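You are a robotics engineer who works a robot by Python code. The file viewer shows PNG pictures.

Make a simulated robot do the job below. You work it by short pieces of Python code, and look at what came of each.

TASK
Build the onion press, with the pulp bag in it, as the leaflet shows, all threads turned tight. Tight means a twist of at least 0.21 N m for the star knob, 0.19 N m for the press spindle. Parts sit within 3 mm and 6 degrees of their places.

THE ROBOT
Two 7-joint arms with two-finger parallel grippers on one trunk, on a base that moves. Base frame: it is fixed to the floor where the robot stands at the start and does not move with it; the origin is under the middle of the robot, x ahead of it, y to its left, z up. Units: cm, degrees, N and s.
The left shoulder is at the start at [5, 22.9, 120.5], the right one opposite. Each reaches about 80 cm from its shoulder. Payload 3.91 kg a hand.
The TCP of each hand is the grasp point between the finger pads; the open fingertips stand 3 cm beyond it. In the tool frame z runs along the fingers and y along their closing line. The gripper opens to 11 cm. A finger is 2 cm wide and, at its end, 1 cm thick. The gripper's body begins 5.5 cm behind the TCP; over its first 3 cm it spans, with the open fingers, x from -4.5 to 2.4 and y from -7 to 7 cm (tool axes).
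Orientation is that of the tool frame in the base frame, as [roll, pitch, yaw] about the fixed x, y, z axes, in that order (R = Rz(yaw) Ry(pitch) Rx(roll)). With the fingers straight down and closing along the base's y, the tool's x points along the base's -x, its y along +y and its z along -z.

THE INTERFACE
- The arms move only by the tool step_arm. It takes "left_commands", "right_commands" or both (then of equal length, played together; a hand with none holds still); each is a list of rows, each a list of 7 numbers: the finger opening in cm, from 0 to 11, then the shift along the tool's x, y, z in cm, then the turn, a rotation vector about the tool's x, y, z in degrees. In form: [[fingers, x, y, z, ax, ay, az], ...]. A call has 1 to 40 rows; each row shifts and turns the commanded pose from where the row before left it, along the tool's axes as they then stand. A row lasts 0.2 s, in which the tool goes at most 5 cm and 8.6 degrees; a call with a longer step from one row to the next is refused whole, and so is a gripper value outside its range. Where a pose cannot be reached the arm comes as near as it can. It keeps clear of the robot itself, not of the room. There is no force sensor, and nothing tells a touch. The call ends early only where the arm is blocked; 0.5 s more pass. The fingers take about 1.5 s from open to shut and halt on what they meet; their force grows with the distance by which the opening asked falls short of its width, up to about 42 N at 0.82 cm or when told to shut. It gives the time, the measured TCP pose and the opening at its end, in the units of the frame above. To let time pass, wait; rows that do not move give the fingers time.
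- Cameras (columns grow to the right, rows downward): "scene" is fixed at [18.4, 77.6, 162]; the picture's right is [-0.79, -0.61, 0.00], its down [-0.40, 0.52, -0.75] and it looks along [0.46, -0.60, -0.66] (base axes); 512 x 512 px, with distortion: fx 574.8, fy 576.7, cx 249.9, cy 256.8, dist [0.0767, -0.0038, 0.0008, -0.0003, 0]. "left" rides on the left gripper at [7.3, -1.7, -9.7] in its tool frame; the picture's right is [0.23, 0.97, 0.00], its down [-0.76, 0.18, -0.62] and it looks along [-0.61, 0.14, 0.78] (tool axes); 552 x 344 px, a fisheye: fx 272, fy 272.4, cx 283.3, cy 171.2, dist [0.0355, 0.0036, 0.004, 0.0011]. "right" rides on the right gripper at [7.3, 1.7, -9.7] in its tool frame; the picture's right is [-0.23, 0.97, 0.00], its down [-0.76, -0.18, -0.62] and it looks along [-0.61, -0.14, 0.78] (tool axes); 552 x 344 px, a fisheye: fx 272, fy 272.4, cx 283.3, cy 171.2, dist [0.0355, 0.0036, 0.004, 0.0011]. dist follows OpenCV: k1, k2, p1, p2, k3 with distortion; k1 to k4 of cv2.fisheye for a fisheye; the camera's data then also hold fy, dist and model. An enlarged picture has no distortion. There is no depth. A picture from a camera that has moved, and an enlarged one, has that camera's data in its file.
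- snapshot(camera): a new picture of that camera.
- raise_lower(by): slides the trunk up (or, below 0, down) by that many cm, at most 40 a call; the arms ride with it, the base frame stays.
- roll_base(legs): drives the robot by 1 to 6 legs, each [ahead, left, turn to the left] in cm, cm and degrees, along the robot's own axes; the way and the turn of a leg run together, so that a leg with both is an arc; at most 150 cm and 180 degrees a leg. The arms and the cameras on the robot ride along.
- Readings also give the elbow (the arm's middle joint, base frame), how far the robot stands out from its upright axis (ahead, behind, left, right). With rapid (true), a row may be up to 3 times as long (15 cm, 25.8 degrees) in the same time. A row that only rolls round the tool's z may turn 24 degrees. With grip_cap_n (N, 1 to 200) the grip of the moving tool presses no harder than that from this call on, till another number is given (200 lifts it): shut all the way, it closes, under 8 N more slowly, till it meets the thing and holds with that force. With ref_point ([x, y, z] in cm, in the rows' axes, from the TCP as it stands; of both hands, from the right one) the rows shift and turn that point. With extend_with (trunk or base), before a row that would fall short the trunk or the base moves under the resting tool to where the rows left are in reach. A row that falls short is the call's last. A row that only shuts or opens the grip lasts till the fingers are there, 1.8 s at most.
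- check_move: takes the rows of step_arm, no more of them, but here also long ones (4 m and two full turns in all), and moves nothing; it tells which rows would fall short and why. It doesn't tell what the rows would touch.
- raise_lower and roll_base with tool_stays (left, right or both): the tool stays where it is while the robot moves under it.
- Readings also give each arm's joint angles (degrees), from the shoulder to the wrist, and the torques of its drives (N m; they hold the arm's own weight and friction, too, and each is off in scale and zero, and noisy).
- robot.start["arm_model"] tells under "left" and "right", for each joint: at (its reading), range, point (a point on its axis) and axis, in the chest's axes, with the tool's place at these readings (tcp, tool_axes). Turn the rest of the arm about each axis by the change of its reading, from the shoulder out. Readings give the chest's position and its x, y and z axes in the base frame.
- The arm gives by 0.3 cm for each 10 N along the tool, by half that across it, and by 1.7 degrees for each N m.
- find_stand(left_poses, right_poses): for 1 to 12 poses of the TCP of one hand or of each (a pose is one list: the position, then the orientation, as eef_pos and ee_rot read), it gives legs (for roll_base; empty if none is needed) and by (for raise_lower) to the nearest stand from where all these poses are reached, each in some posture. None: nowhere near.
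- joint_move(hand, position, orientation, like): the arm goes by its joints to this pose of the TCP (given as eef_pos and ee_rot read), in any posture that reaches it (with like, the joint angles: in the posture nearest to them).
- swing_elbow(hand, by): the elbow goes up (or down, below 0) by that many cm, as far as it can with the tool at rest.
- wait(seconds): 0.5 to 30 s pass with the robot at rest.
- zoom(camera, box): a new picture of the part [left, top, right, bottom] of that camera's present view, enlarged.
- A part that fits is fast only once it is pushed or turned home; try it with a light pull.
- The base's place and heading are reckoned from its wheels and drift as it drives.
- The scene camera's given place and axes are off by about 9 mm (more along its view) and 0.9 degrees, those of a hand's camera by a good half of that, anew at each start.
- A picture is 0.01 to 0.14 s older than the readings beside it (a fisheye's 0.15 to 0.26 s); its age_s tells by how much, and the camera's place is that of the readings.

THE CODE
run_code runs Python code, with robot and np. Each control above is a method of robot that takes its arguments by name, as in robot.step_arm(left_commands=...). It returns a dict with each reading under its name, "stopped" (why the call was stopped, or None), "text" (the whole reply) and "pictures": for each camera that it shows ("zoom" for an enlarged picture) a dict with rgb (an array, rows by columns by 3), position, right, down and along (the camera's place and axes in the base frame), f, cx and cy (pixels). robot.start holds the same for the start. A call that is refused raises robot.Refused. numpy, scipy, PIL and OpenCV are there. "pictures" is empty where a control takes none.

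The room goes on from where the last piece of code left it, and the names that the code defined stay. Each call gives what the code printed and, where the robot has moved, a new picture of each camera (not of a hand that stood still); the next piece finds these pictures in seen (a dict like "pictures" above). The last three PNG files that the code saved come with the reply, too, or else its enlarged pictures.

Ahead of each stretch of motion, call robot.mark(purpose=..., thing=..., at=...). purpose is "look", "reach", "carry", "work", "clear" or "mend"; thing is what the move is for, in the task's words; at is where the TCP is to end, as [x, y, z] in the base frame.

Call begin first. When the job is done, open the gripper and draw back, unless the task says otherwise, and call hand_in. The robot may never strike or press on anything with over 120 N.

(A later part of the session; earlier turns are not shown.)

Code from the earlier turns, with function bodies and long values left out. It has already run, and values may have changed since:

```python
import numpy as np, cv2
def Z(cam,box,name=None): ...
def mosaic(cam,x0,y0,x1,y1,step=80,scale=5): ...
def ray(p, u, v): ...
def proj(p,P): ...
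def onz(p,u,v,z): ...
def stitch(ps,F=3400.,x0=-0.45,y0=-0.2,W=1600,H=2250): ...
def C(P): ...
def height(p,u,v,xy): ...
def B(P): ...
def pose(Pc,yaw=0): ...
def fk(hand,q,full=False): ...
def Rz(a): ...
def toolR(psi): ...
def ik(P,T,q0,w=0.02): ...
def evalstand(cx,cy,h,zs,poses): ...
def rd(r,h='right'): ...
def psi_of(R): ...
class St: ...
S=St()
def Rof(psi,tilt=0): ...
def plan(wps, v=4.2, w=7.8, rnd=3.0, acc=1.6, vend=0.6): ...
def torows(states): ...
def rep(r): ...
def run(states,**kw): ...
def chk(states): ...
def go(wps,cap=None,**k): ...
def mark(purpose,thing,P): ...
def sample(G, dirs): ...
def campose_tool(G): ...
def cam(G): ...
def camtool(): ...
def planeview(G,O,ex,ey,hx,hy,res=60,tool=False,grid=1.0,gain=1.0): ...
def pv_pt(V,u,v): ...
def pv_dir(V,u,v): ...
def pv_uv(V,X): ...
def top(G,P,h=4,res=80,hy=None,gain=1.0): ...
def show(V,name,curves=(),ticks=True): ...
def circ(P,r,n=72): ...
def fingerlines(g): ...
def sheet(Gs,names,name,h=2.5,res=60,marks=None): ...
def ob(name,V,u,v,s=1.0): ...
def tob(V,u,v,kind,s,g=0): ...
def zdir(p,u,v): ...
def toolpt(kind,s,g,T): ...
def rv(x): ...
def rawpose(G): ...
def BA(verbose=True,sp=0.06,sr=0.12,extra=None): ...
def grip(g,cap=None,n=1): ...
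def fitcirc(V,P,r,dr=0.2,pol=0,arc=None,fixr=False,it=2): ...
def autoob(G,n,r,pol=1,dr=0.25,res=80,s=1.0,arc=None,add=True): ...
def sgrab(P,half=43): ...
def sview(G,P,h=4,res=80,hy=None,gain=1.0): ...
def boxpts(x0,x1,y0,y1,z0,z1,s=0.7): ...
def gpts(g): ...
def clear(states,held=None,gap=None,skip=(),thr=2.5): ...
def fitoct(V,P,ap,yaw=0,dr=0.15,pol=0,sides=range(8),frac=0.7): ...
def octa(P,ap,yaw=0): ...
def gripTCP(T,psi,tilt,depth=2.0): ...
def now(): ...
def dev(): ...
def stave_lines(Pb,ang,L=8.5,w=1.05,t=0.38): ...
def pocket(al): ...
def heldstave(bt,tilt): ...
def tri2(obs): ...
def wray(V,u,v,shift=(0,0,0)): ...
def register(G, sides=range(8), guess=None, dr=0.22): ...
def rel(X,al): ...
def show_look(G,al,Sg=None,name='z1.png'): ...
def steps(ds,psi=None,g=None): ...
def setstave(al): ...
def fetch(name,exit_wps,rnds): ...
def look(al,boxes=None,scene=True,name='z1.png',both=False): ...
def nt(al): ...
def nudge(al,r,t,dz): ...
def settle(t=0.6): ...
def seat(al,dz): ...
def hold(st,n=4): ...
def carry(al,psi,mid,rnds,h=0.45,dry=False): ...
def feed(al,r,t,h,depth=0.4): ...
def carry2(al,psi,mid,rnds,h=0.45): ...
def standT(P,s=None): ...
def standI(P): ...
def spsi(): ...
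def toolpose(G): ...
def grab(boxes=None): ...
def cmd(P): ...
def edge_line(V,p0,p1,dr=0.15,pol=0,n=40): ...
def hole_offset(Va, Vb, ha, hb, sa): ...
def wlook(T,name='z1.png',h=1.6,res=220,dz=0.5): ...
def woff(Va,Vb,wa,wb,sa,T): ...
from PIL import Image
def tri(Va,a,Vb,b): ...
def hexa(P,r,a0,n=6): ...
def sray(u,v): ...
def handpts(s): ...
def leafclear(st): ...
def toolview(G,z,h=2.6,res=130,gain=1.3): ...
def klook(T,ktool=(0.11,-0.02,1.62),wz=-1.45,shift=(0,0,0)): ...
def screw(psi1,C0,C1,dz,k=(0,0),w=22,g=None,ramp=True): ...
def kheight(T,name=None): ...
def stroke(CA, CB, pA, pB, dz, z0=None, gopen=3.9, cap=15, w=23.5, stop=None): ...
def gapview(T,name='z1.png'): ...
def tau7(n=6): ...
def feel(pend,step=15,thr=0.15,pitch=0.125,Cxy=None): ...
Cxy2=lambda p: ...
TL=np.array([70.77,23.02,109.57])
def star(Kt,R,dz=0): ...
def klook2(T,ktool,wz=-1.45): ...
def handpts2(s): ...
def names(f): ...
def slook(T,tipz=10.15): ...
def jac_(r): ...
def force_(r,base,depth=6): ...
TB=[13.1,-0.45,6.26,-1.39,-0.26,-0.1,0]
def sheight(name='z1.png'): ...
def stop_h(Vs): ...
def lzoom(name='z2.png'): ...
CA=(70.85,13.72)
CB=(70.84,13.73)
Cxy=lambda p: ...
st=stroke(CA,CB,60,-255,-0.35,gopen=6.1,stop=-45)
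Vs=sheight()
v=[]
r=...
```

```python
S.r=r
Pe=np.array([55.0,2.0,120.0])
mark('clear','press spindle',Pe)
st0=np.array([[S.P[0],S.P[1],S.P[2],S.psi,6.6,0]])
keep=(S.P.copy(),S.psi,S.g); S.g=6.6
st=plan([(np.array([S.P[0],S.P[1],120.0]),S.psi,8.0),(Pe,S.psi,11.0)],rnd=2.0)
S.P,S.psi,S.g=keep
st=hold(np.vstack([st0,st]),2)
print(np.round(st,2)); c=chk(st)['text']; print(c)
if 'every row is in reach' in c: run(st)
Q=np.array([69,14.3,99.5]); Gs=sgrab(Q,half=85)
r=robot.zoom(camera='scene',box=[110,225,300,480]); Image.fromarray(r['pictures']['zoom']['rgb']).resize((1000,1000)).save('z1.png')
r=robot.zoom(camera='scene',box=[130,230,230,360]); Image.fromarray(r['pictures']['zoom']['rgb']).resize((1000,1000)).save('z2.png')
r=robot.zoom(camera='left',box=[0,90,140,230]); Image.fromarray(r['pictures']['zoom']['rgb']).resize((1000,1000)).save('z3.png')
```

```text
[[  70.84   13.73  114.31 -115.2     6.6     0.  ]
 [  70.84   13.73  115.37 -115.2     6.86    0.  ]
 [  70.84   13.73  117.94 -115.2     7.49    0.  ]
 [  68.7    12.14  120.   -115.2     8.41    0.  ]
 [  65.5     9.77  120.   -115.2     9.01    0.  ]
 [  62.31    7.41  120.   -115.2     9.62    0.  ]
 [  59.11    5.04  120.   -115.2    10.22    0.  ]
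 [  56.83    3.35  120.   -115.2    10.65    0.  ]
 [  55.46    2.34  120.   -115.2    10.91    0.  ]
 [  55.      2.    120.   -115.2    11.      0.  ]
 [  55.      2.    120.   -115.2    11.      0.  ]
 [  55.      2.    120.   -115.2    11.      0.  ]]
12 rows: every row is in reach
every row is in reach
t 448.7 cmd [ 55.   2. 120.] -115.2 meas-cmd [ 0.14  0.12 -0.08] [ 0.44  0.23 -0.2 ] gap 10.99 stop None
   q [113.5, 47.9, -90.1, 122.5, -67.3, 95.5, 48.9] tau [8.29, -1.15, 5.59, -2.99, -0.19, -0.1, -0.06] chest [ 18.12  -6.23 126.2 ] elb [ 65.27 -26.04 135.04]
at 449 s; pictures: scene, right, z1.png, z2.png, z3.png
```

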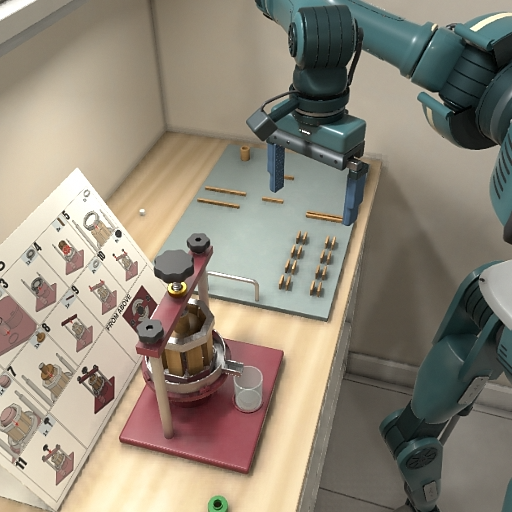

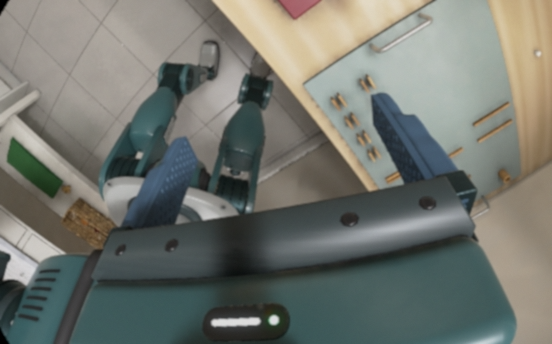

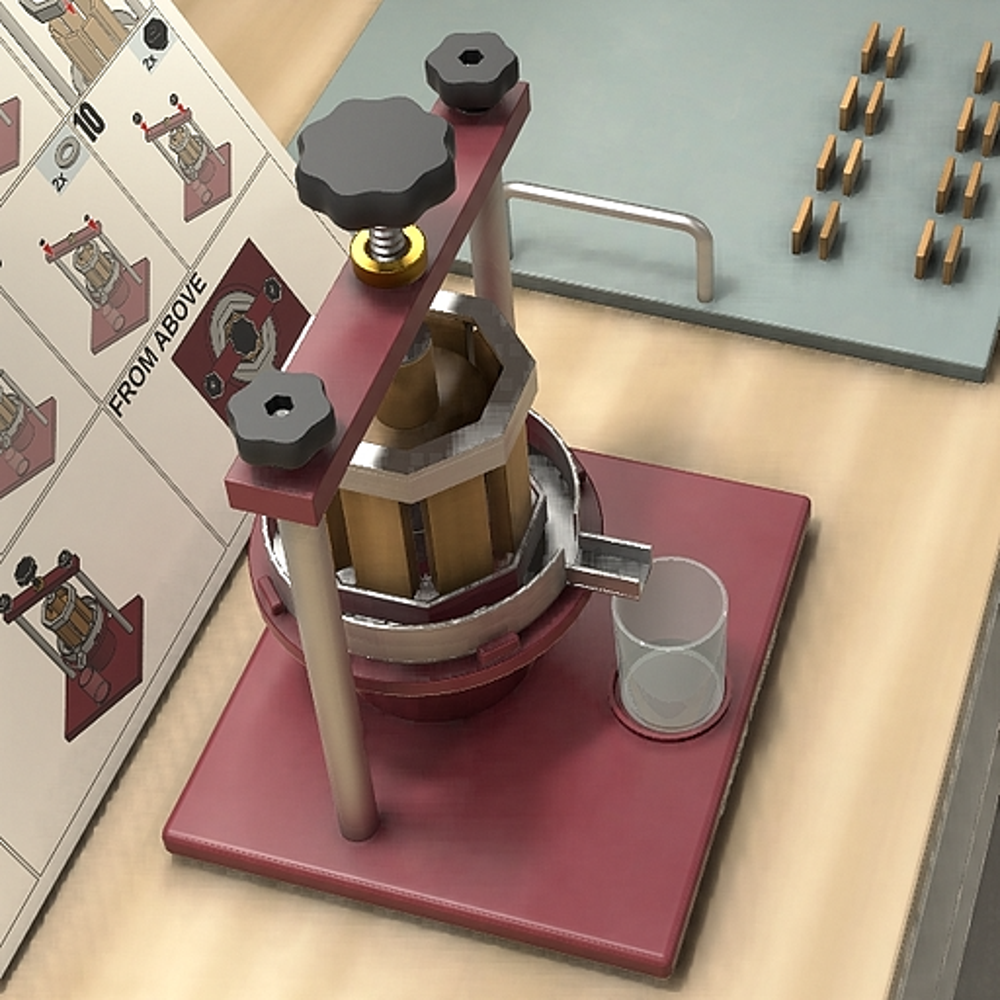

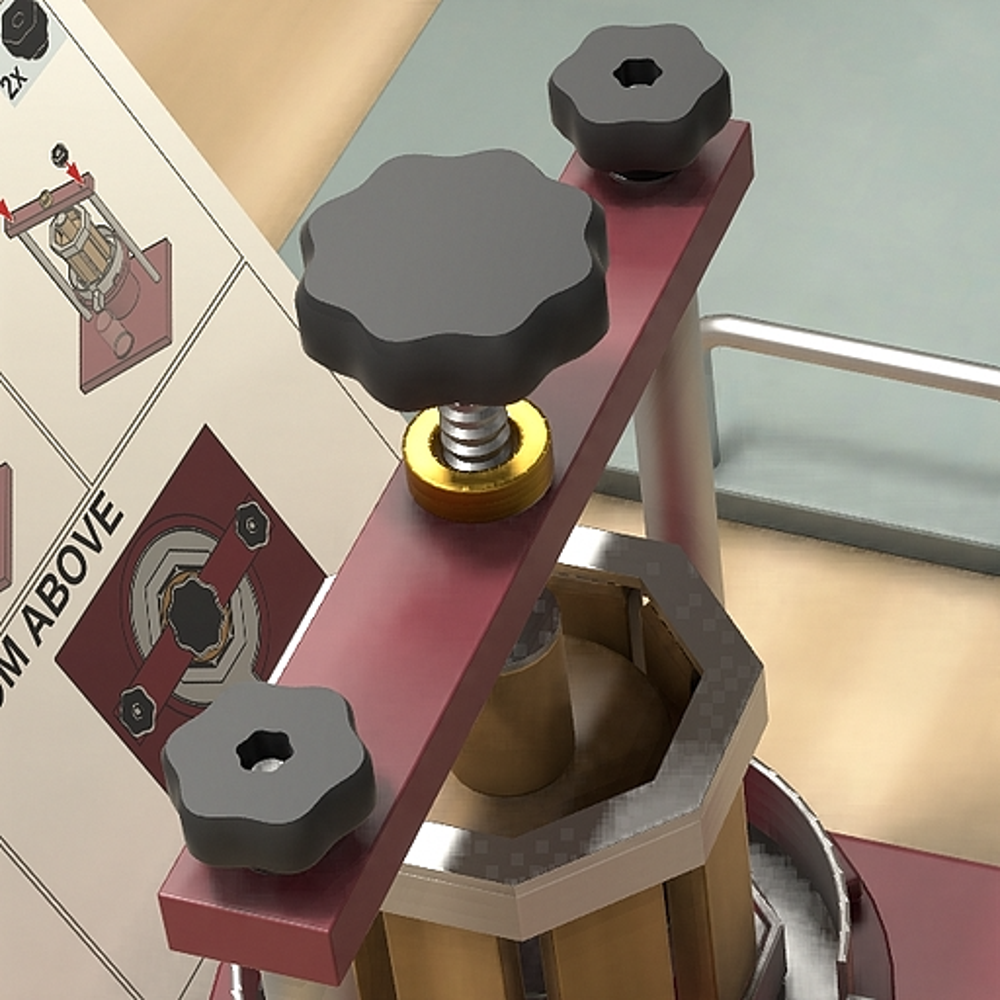

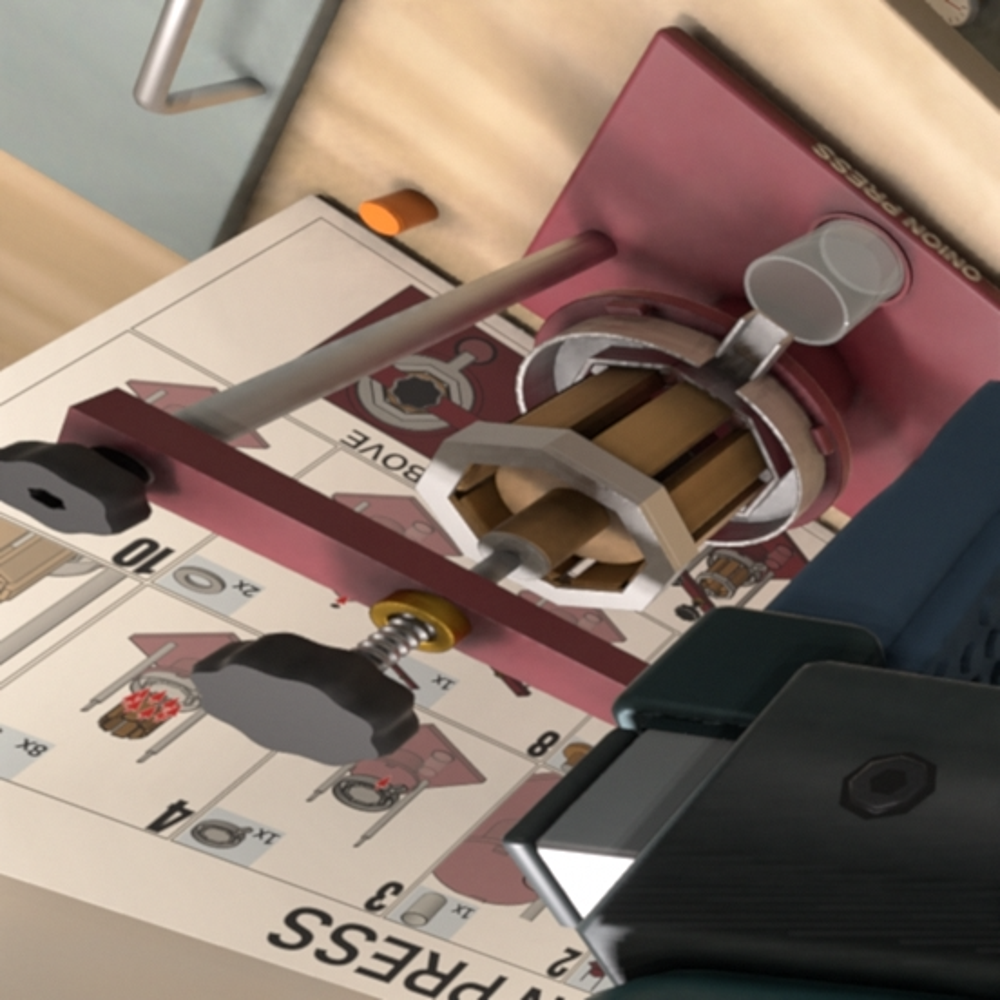

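```python
a=np.array(robot.start['pictures']['scene']['rgb']); b=np.array(robot.snapshot(camera='scene')['pictures']['scene']['rgb'])
Image.fromarray(np.hstack([a,b]).astype(np.uint8)).resize((1792,896)).save('z1.png')
print(kheight(TR),kheight(TL))
```

```text
(np.float64(0.479), array([0.04, 0.02]), np.int64(4930)) (np.float64(0.515), array([0.04, 0.03]), np.int64(4212))
at 449 s; pictures: z1.png
```

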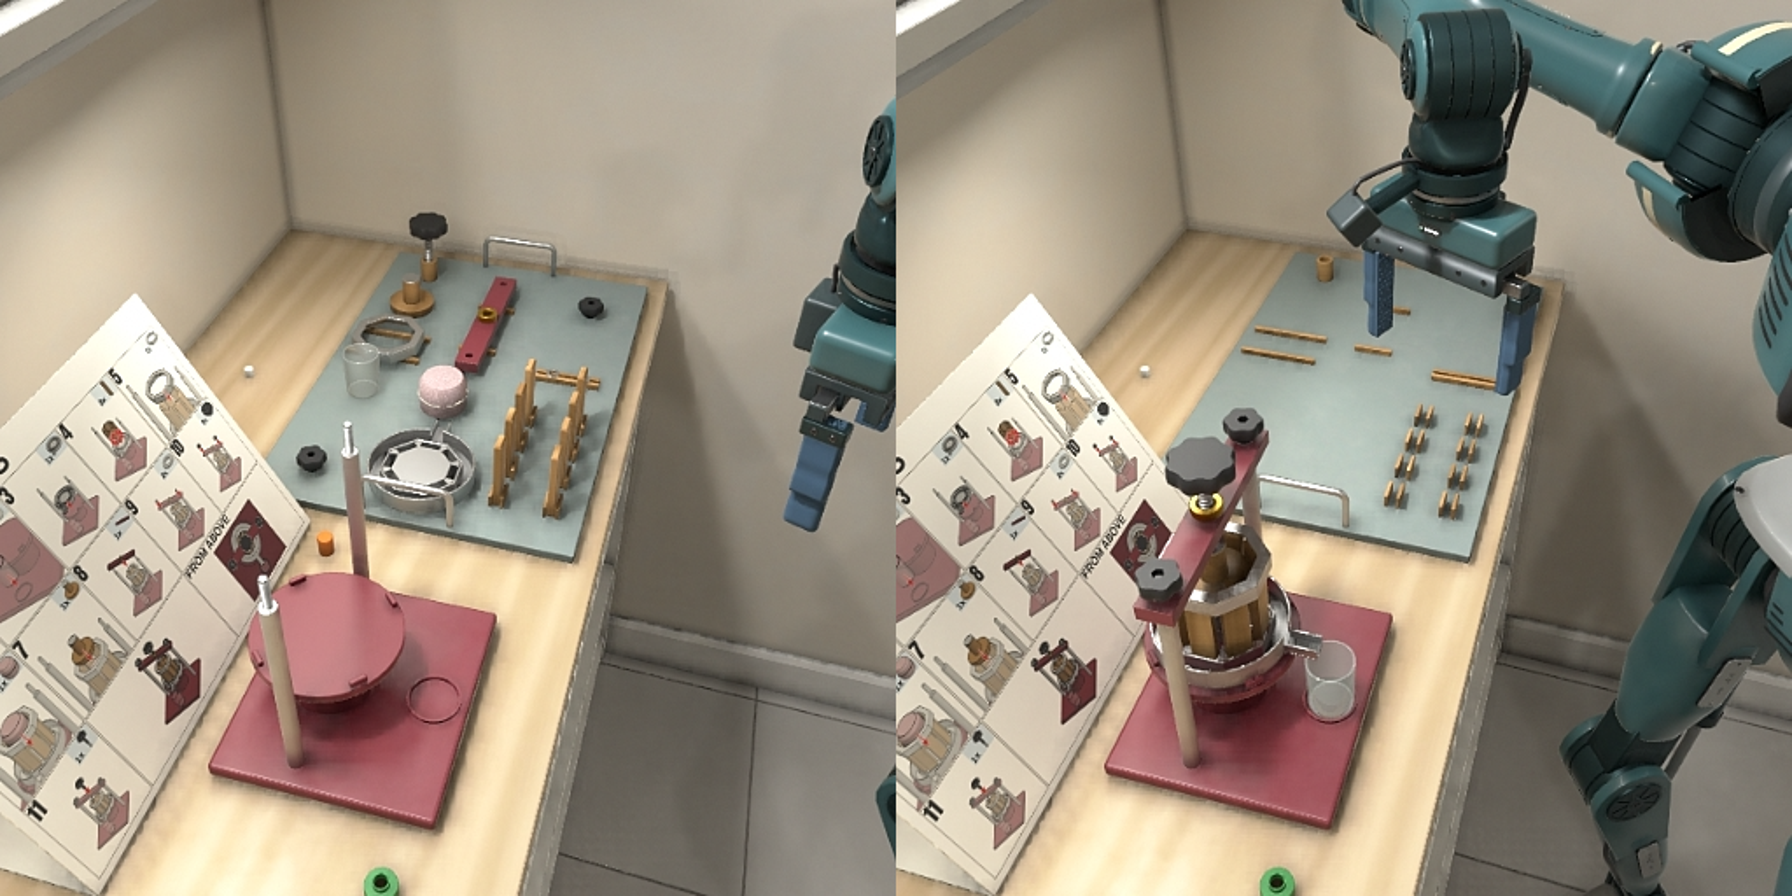

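Request:
hand_in()

```text
Handed in.
```

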